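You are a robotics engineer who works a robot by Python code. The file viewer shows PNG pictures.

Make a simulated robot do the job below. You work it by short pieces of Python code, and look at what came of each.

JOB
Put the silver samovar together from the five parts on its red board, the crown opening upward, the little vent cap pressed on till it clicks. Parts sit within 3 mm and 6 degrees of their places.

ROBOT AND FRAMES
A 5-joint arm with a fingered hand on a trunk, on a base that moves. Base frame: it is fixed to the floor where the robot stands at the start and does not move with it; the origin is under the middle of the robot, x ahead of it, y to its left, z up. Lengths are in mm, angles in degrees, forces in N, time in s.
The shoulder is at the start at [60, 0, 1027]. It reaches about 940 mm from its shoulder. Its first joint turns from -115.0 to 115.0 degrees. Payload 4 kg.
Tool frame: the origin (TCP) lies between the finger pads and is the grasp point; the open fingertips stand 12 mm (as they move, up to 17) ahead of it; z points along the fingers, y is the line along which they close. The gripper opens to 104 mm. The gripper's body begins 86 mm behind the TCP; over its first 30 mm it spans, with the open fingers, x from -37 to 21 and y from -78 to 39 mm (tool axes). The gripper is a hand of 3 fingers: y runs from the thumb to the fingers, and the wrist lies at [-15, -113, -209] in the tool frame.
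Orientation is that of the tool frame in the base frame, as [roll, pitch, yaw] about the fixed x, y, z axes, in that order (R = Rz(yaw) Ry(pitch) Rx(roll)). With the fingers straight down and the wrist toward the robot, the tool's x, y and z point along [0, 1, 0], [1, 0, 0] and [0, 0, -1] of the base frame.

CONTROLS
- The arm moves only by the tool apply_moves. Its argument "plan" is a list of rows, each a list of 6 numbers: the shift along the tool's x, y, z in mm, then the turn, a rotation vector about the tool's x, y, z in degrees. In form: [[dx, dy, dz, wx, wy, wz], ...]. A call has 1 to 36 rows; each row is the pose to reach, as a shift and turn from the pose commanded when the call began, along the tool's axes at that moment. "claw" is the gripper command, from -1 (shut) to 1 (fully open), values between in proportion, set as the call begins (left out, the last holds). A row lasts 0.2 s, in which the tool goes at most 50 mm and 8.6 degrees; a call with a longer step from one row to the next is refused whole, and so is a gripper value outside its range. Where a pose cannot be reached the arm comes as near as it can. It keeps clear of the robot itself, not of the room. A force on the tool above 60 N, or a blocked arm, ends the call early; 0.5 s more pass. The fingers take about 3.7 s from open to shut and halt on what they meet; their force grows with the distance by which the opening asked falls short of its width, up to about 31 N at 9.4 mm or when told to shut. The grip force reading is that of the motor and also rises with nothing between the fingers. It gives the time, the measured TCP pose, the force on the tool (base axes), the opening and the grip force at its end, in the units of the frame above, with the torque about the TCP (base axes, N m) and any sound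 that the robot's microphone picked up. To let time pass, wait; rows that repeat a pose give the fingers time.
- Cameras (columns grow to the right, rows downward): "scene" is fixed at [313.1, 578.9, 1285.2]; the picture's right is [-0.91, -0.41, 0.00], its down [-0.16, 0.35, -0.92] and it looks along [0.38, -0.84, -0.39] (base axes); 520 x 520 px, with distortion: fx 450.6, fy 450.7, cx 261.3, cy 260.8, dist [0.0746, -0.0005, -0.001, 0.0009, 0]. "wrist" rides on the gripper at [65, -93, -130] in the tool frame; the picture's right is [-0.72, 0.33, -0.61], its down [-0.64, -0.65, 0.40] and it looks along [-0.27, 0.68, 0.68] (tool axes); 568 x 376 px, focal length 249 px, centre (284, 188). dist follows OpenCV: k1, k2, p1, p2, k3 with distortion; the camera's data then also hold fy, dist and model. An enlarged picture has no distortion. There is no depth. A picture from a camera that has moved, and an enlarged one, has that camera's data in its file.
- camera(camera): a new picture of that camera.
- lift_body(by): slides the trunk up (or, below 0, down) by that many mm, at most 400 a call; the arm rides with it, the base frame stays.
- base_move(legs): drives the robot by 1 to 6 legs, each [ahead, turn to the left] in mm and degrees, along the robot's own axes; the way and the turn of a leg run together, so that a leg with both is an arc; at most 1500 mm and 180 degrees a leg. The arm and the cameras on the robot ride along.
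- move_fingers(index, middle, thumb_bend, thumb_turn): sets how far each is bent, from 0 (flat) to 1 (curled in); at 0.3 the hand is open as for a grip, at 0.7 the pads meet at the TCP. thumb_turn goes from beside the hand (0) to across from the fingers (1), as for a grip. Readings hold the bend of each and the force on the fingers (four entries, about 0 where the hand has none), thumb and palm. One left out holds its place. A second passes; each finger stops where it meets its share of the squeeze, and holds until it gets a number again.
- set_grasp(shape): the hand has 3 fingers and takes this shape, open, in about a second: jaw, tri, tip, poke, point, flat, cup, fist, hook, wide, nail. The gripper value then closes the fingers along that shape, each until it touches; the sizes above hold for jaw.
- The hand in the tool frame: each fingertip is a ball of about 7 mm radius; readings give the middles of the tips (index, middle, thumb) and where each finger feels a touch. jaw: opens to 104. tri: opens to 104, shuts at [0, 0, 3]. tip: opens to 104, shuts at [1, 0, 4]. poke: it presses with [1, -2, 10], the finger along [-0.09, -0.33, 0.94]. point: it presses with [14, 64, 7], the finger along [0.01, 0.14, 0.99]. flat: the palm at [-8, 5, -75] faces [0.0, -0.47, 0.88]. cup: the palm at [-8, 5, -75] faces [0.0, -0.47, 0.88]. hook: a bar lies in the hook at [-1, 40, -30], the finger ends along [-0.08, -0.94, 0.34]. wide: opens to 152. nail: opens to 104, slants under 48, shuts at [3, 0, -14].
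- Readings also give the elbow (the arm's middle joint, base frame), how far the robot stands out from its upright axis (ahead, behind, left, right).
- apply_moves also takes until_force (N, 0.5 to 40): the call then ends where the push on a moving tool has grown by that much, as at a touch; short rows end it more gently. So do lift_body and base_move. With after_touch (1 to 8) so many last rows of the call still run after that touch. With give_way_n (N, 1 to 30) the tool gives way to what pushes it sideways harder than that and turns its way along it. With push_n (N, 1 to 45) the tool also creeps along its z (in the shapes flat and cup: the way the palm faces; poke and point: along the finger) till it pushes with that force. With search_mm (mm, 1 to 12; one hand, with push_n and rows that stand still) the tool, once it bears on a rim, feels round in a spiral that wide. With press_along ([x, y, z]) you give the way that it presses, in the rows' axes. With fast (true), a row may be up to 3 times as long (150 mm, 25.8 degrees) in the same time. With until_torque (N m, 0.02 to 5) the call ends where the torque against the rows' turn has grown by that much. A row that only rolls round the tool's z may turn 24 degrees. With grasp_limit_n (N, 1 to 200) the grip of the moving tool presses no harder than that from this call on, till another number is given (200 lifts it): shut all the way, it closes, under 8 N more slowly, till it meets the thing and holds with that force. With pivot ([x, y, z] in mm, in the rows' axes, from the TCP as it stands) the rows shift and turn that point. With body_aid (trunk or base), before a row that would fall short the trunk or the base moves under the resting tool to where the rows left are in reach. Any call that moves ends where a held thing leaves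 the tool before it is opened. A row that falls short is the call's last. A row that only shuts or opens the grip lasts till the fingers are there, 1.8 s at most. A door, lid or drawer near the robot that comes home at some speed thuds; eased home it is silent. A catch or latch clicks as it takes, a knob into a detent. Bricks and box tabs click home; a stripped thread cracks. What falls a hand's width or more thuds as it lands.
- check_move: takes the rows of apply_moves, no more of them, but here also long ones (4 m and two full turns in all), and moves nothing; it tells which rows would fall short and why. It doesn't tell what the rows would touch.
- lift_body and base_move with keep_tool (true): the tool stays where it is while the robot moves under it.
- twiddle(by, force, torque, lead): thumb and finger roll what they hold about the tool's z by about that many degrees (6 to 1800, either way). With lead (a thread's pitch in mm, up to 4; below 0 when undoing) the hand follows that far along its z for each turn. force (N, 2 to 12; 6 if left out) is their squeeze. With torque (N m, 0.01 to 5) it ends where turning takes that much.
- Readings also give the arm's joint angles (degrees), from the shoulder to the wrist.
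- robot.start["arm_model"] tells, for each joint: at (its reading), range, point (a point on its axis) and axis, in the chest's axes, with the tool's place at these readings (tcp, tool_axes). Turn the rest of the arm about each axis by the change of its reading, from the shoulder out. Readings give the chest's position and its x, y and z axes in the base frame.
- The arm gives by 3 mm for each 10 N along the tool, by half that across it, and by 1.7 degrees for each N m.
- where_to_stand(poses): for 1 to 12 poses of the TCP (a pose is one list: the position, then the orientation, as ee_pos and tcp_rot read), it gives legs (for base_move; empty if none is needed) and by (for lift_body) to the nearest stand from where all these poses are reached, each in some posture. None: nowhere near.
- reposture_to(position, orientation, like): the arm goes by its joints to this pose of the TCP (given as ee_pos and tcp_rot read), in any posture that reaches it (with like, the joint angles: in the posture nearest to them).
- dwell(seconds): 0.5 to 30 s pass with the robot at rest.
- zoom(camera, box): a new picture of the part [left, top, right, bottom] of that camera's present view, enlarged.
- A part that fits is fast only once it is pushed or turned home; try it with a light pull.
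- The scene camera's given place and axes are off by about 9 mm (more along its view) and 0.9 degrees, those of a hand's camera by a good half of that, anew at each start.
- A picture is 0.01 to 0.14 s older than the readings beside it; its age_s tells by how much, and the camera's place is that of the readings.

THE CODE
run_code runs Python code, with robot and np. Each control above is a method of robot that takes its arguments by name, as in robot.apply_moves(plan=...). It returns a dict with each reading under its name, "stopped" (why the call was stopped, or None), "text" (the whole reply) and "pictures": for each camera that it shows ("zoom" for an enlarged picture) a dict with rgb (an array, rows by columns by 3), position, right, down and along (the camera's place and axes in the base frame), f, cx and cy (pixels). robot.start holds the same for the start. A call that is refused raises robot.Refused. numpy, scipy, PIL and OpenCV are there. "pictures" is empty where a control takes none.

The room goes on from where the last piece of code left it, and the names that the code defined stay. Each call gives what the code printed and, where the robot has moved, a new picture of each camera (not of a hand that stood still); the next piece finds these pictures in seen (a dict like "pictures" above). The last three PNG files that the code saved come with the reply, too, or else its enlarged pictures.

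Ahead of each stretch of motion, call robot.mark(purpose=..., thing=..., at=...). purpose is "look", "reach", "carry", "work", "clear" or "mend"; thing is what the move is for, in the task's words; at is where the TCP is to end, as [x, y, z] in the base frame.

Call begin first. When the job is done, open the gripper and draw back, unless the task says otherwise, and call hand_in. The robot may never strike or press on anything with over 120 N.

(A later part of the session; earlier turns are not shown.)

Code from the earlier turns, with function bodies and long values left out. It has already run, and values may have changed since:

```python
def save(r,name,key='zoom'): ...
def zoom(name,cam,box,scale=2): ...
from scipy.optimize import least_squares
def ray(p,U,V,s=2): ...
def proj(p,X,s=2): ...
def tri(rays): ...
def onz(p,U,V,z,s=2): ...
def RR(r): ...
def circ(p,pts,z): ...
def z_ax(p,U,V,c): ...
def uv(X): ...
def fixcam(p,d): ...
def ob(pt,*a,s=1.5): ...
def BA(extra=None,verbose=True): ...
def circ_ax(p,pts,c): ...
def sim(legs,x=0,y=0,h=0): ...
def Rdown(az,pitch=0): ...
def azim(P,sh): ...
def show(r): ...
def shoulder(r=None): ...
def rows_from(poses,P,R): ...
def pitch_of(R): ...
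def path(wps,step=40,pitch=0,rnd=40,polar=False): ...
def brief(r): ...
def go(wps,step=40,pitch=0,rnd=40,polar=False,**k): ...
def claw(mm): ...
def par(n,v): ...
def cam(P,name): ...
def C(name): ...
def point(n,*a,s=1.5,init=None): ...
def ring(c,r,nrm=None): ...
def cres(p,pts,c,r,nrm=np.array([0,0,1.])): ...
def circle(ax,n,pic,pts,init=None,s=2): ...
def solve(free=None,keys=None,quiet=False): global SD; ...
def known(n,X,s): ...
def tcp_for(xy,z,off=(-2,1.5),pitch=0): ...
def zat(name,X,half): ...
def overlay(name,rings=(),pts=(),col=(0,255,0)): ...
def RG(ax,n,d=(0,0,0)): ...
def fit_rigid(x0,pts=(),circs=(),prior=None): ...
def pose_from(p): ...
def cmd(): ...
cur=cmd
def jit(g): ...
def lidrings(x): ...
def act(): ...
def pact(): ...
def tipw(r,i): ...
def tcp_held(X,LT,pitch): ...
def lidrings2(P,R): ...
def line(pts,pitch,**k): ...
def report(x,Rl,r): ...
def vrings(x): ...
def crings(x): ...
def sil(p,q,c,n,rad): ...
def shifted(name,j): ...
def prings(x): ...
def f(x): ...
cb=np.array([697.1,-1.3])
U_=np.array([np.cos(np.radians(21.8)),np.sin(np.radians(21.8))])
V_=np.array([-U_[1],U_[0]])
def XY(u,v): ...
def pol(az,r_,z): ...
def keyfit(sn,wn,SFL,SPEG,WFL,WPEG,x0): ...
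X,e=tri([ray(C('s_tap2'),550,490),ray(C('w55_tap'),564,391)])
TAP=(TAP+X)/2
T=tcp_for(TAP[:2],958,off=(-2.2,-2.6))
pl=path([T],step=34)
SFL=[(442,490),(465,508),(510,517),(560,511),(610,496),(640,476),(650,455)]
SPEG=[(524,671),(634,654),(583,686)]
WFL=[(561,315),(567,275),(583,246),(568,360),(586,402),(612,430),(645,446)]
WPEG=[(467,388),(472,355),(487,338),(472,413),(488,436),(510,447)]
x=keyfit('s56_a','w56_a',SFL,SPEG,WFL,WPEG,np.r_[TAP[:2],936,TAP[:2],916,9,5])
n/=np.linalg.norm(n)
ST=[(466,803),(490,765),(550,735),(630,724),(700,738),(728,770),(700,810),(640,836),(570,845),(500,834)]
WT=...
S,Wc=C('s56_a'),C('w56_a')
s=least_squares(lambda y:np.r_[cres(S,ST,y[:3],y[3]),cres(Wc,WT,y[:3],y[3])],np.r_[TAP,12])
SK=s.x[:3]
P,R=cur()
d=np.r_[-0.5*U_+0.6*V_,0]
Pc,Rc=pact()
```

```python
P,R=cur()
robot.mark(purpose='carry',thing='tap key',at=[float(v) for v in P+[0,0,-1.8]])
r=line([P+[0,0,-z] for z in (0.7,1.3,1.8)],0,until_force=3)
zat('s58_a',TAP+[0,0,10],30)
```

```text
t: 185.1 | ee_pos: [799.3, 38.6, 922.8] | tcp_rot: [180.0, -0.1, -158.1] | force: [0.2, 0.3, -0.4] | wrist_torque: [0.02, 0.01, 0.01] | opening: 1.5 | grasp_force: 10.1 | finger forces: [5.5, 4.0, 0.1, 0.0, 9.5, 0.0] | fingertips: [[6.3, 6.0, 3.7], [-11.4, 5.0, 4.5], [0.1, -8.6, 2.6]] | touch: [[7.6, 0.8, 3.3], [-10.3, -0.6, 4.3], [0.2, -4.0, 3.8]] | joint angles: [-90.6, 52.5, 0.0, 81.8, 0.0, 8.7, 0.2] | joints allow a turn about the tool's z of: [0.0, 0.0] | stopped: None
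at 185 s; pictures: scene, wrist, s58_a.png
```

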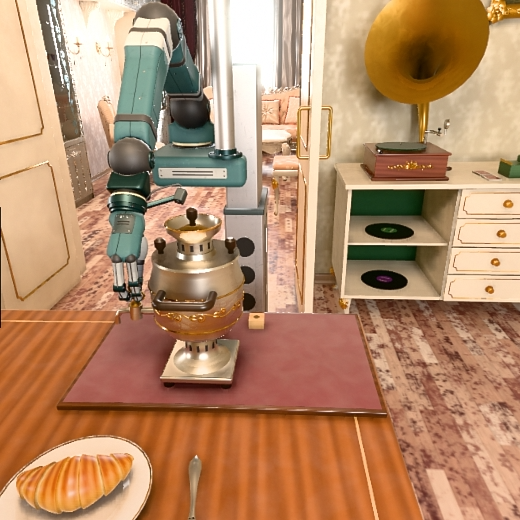

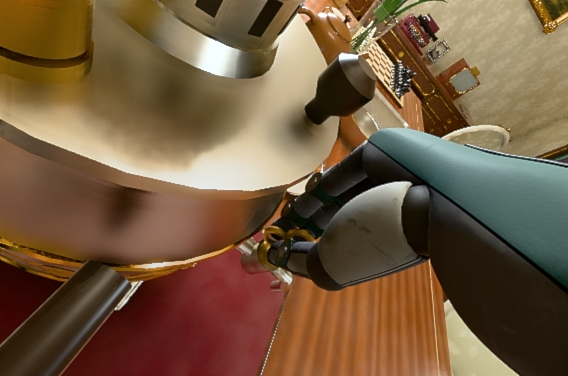

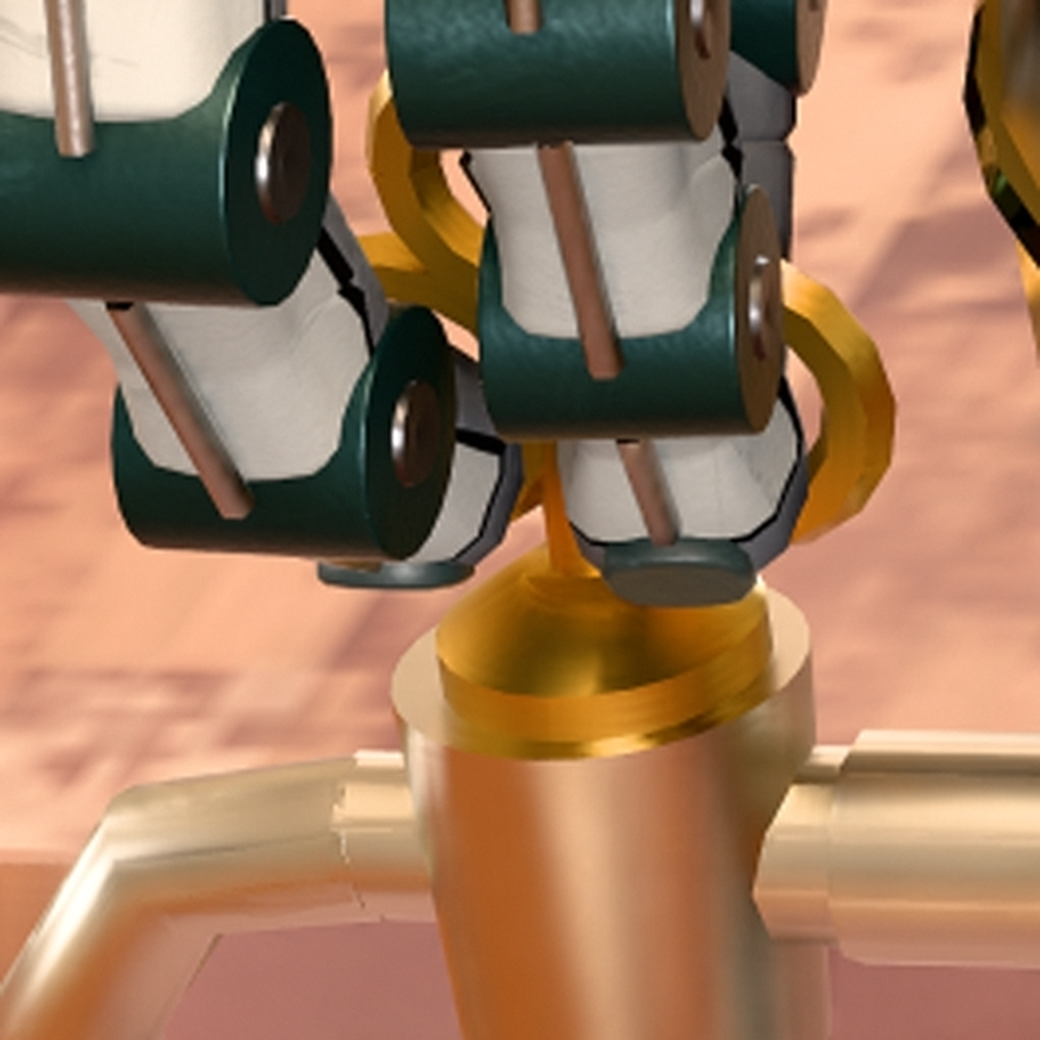

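```python
P,R=cur()
E=np.r_[XY(135,-215),1040]
robot.mark(purpose='clear',thing='tap key',at=[float(v) for v in E])
r=brief(robot.apply_moves(plan=[[0,0,0,0,0,0]],claw=claw(28)))
zat('s59_a',TAP+[0,0,15],42)
if r['opening']>20 and max(r['finger forces'])<0.6:
    wps=[P+[0,0,78],np.r_[XY(128,-70),1030],E]
    pl=path(wps,step=30,rnd=28)
    for w in pl:
        q=P+R@np.array(w[:3]);print(uv(q),round(q[2]))
    print(robot.check_move(plan=pl)['text'])
    r=brief(robot.apply_moves(plan=pl,claw=claw(70)))
    zat('s60_a',TAP+[0,0,15],42);zat('w60_a',TAP+[0,0,15],38);zat('s60_all',np.r_[cb+20*U_,930],175)
```

```text
t: 186.3 | ee_pos: [799.1, 38.8, 922.5] | tcp_rot: [-179.9, -0.1, -158.1] | force: [0.0, 0.6, 0.8] | mean force: [0.11, -0.18, 0.35] | wrist_torque: [0.0, 0.0, -0.02] | opening: 28.6 | grasp_force: 0.0 | finger forces: [0.0, 0.0, 0.0, 0.1, 0.0, 0.0] | fingertips: [[6.0, 21.4, 3.3], [-10.5, 21.2, 3.7], [0.7, -21.8, 3.0]] | joint angles: [-90.6, 52.6, 0.0, 81.7, 0.0, 8.7, 0.2] | joints allow a turn about the tool's z of: [0.0, 0.0] | stopped: None
[109.94   0.28] 930
[109.92   0.3 ] 946
[109.9   0.3] 974
[112.04  -8.08] 1000
[117.81 -30.52] 1014
[123.96 -55.52] 1024
[128.06 -81.95] 1030
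[ 129.83 -109.3 ] 1033
[ 131.16 -136.75] 1035
[ 132.49 -164.21] 1037
[ 133.82 -191.66] 1038
[ 134.63 -208.56] 1040
[ 134.94 -214.9 ] 1040
every row is in reach
fingertips at the last pose, as now bent (base frame): [[890.0, -133.0, 1036.0], [906.0, -127.0, 1036.0], [909.0, -171.0, 1037.0]]
t: 189.3 | ee_pos: [901.5, -150.8, 1039.5] | tcp_rot: [179.7, 0.1, -160.7] | force: [-0.8, 0.0, -0.4] | wrist_torque: [0.04, 0.0, 0.0] | opening: 69.4 | grasp_force: 0.1 | finger forces: [0.0, 0.1, 0.1, 0.0, 0.1, 0.1] | fingertips: [[5.7, 42.0, 3.9], [-11.1, 41.1, 4.1], [-0.5, -43.1, 3.1]] | joint angles: [-87.7, 11.6, 0.0, 129.8, 0.0, 1.3, -0.2] | joints allow a turn about the tool's z of: [0.0, 0.0] | stopped: None
at 189 s; pictures: scene, wrist, s60_a.png, w60_a.png, s60_all.png
```

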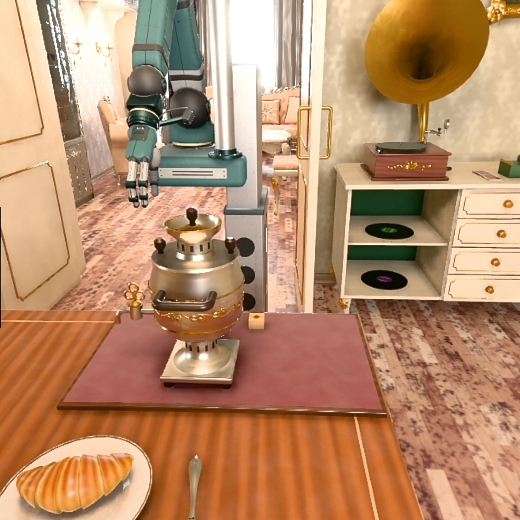

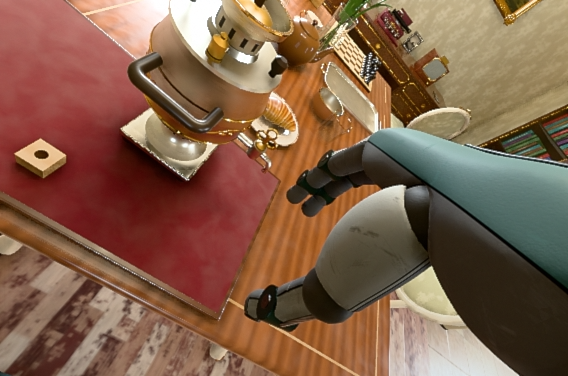

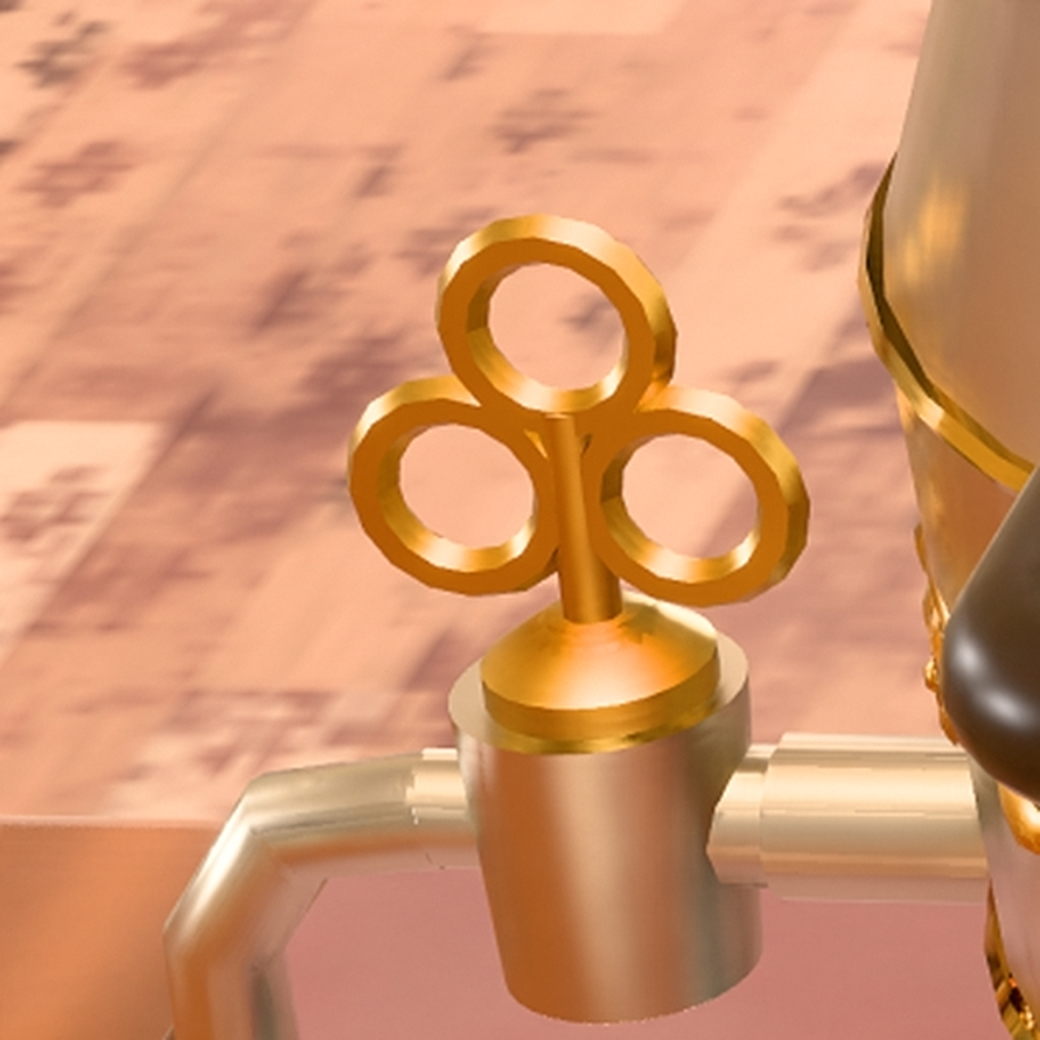

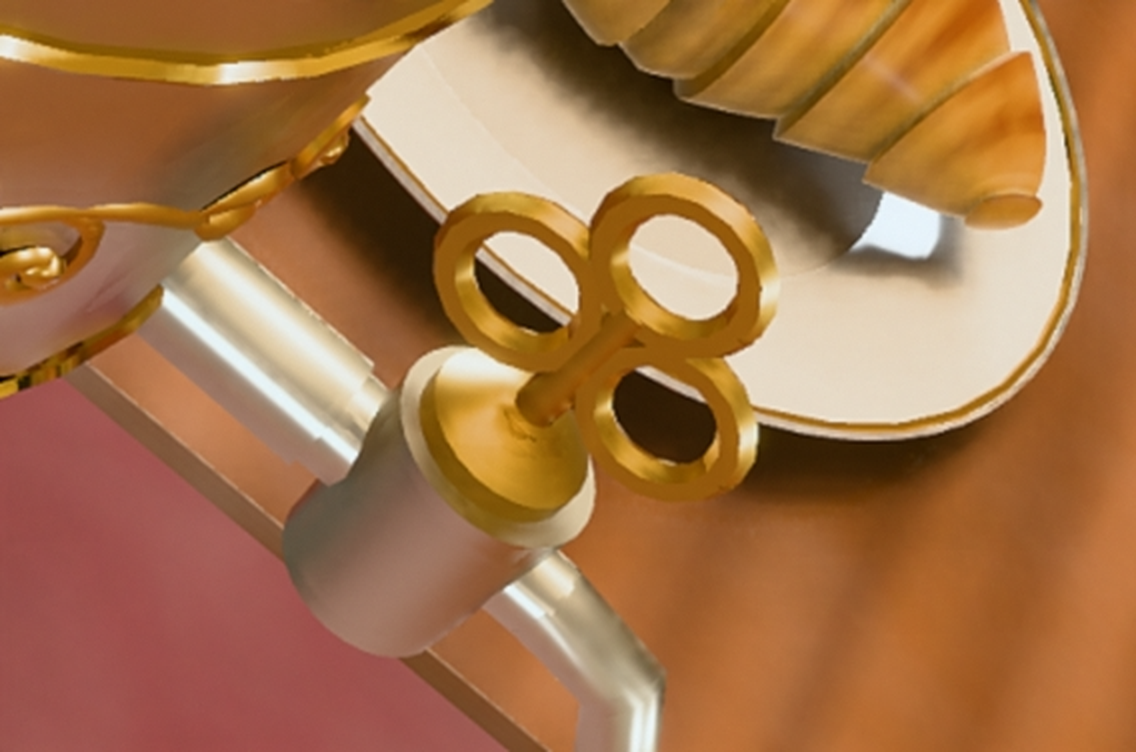

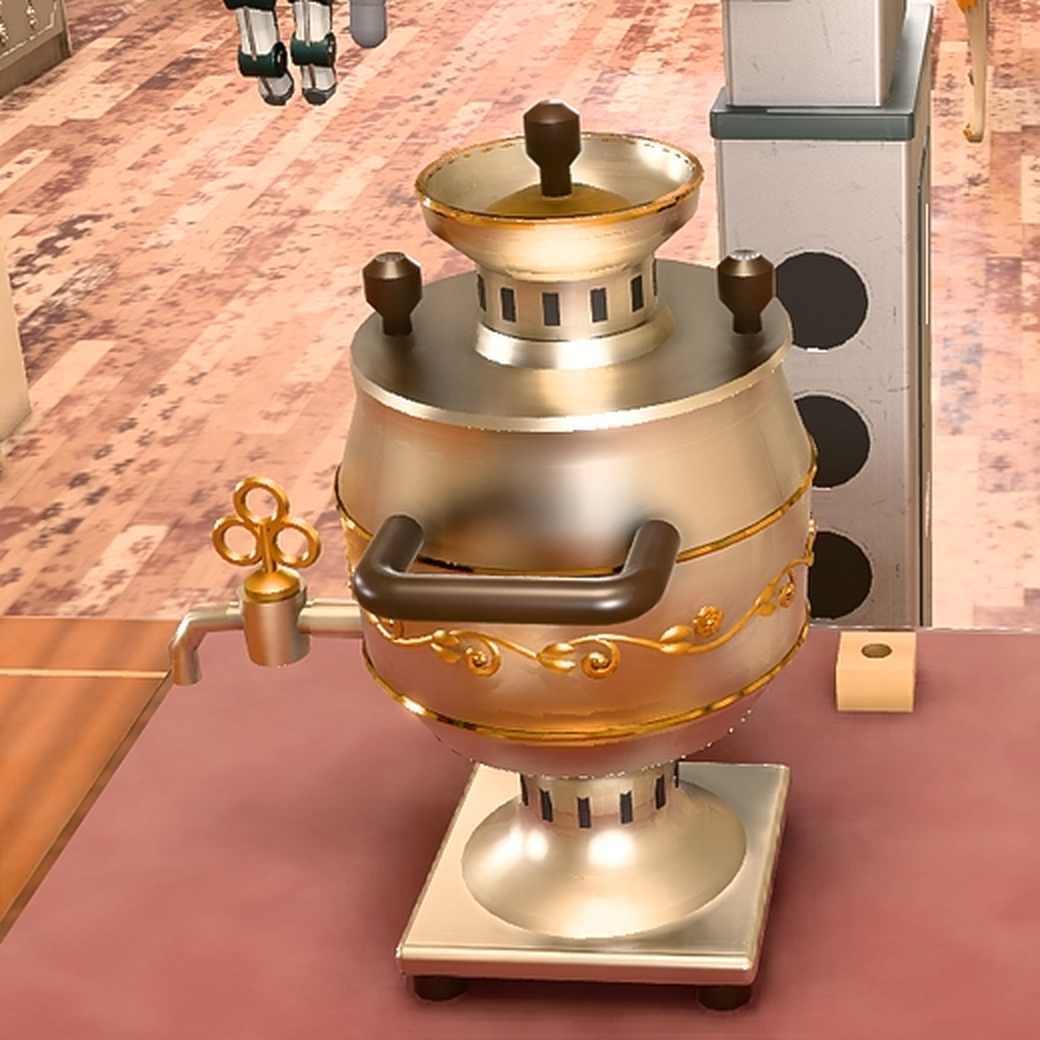

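```python
S,Wc=C('s60_a'),C('w60_a')
Q={}
for nm,s_,w_ in [('top',(556,324),(684,266)),('+u',(468,487),(664,412)),('-u',(690,496),(527,281)),('socket',(599,688),(498,447))]:
    X,e=tri([ray(S,*s_),ray(Wc,*w_)]);Q[nm]=X;print(nm,uv(X),round(X[2],1),np.round(e,2))
n=Q['top']-Q['socket'];print('tilt',np.degrees(np.arccos(n[2]/np.linalg.norm(n))),'height',n[2])
d=uv(Q['+u'])-uv(Q['-u']);print('yaw to tap',np.degrees(np.arctan2(d[1],d[0])))
zat('s61_top',np.r_[cb,1030],85);zat('w61_top',np.r_[cb,1020],75);zoom('w61_vent','wrist',[170,15,265,78])
```

```text
top [112.23  -2.36] 935.4 [0.65 0.65]
+u [121.5   -2.64] 920.3 [0.67 0.67]
-u [102.74  -1.51] 920.3 [0.7 0.7]
socket [112.7   -2.31] 901.9 [0.67 0.67]
tilt 0.8075986933785255 height 33.48415761402305
yaw to tap -3.447736142901592
at 189 s; pictures: s61_top.png, w61_top.png, w61_vent.png
```

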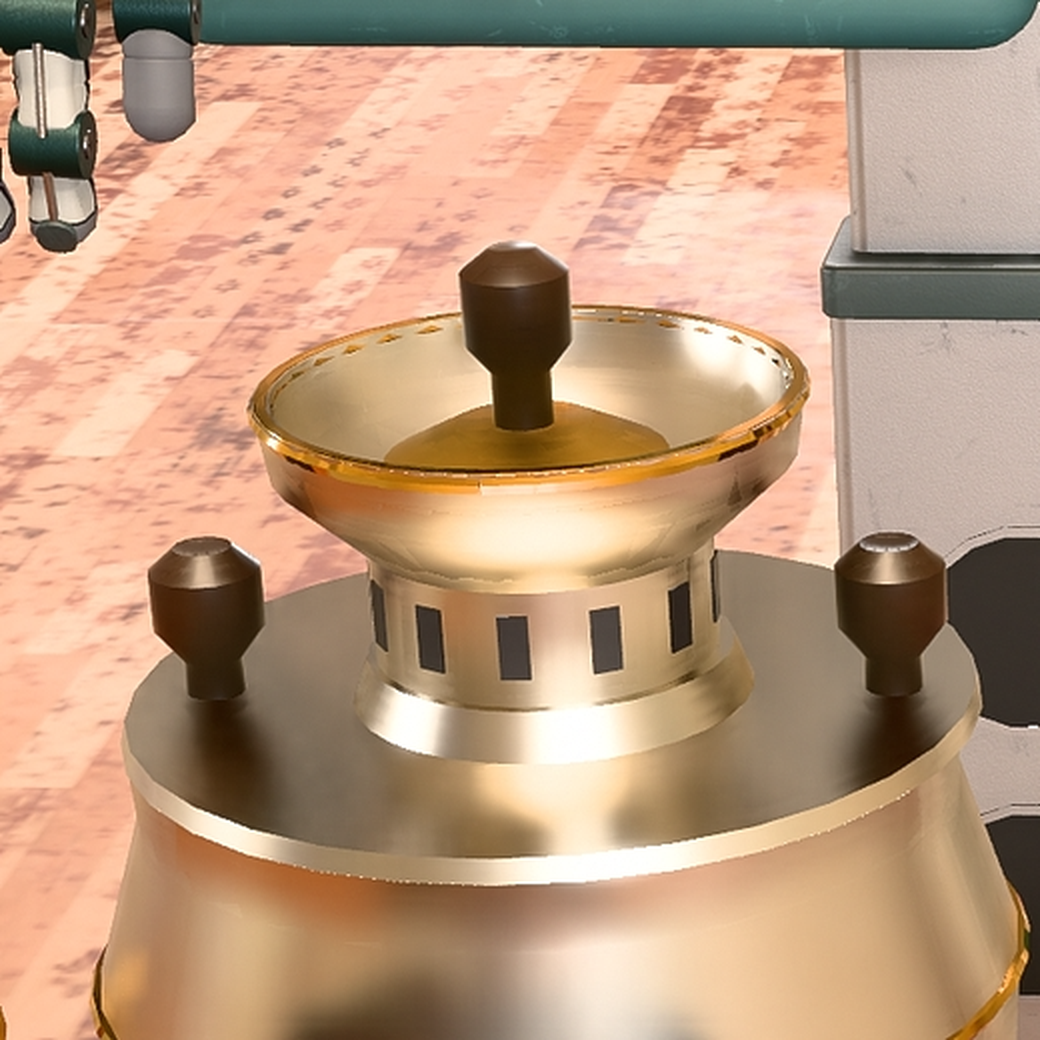

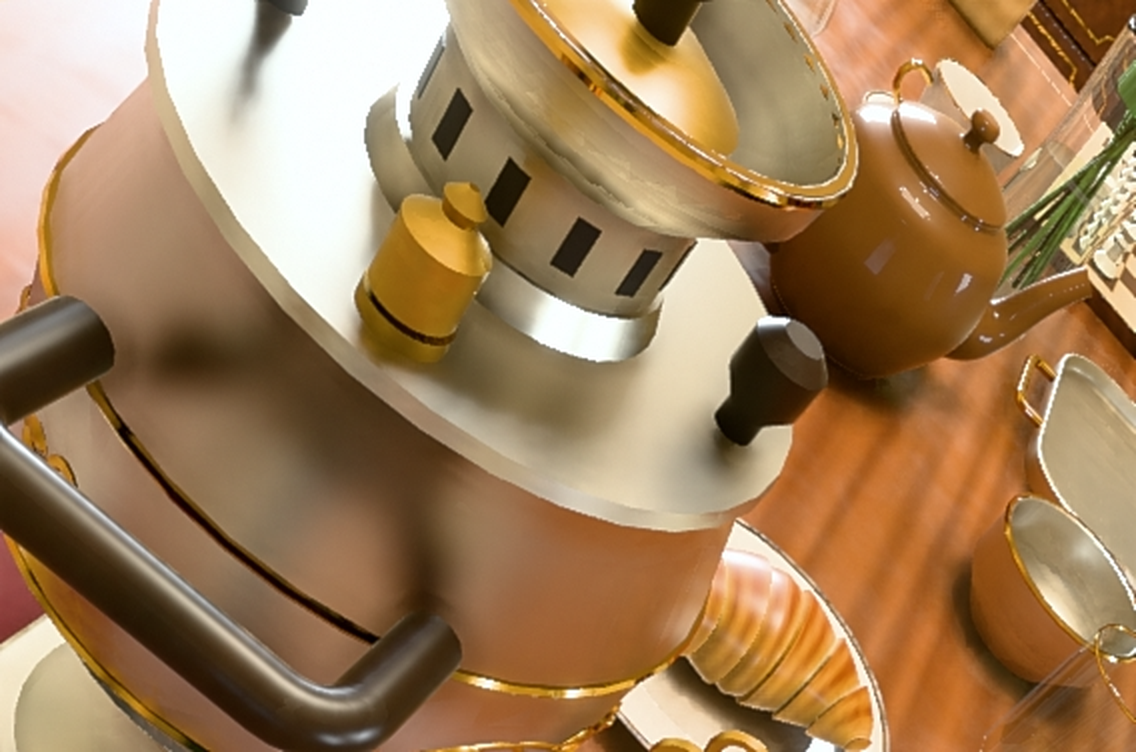

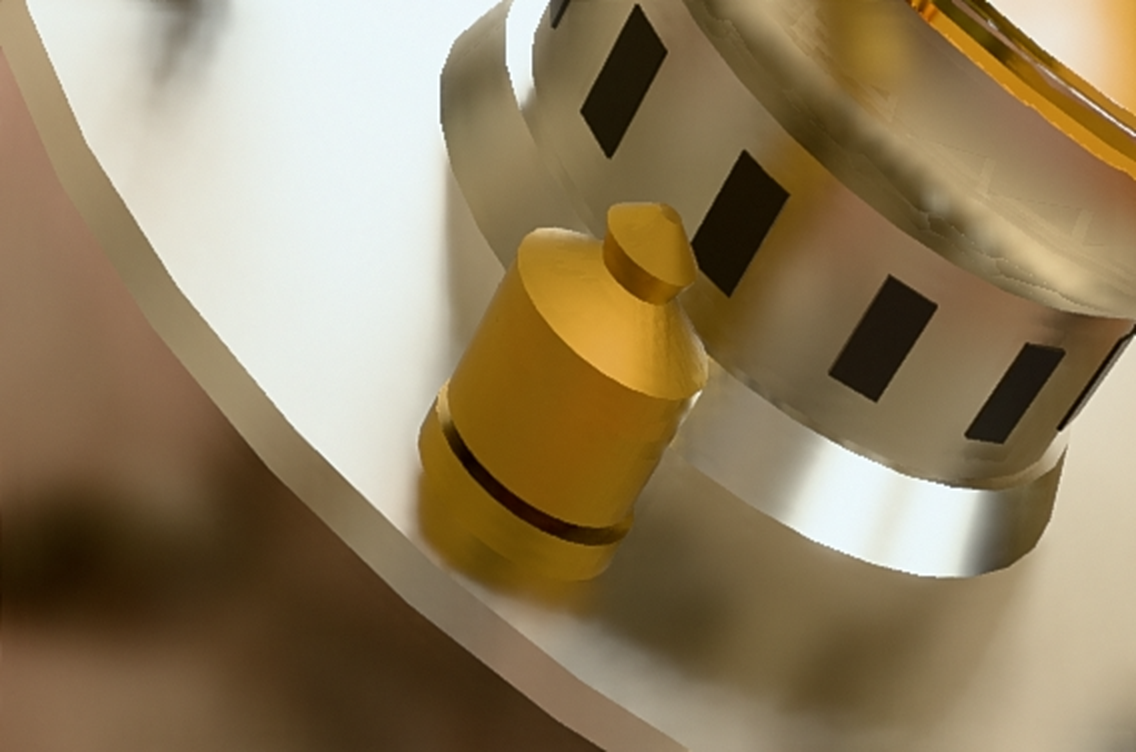

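Request:
hand_in()

```text
Handed in.
```

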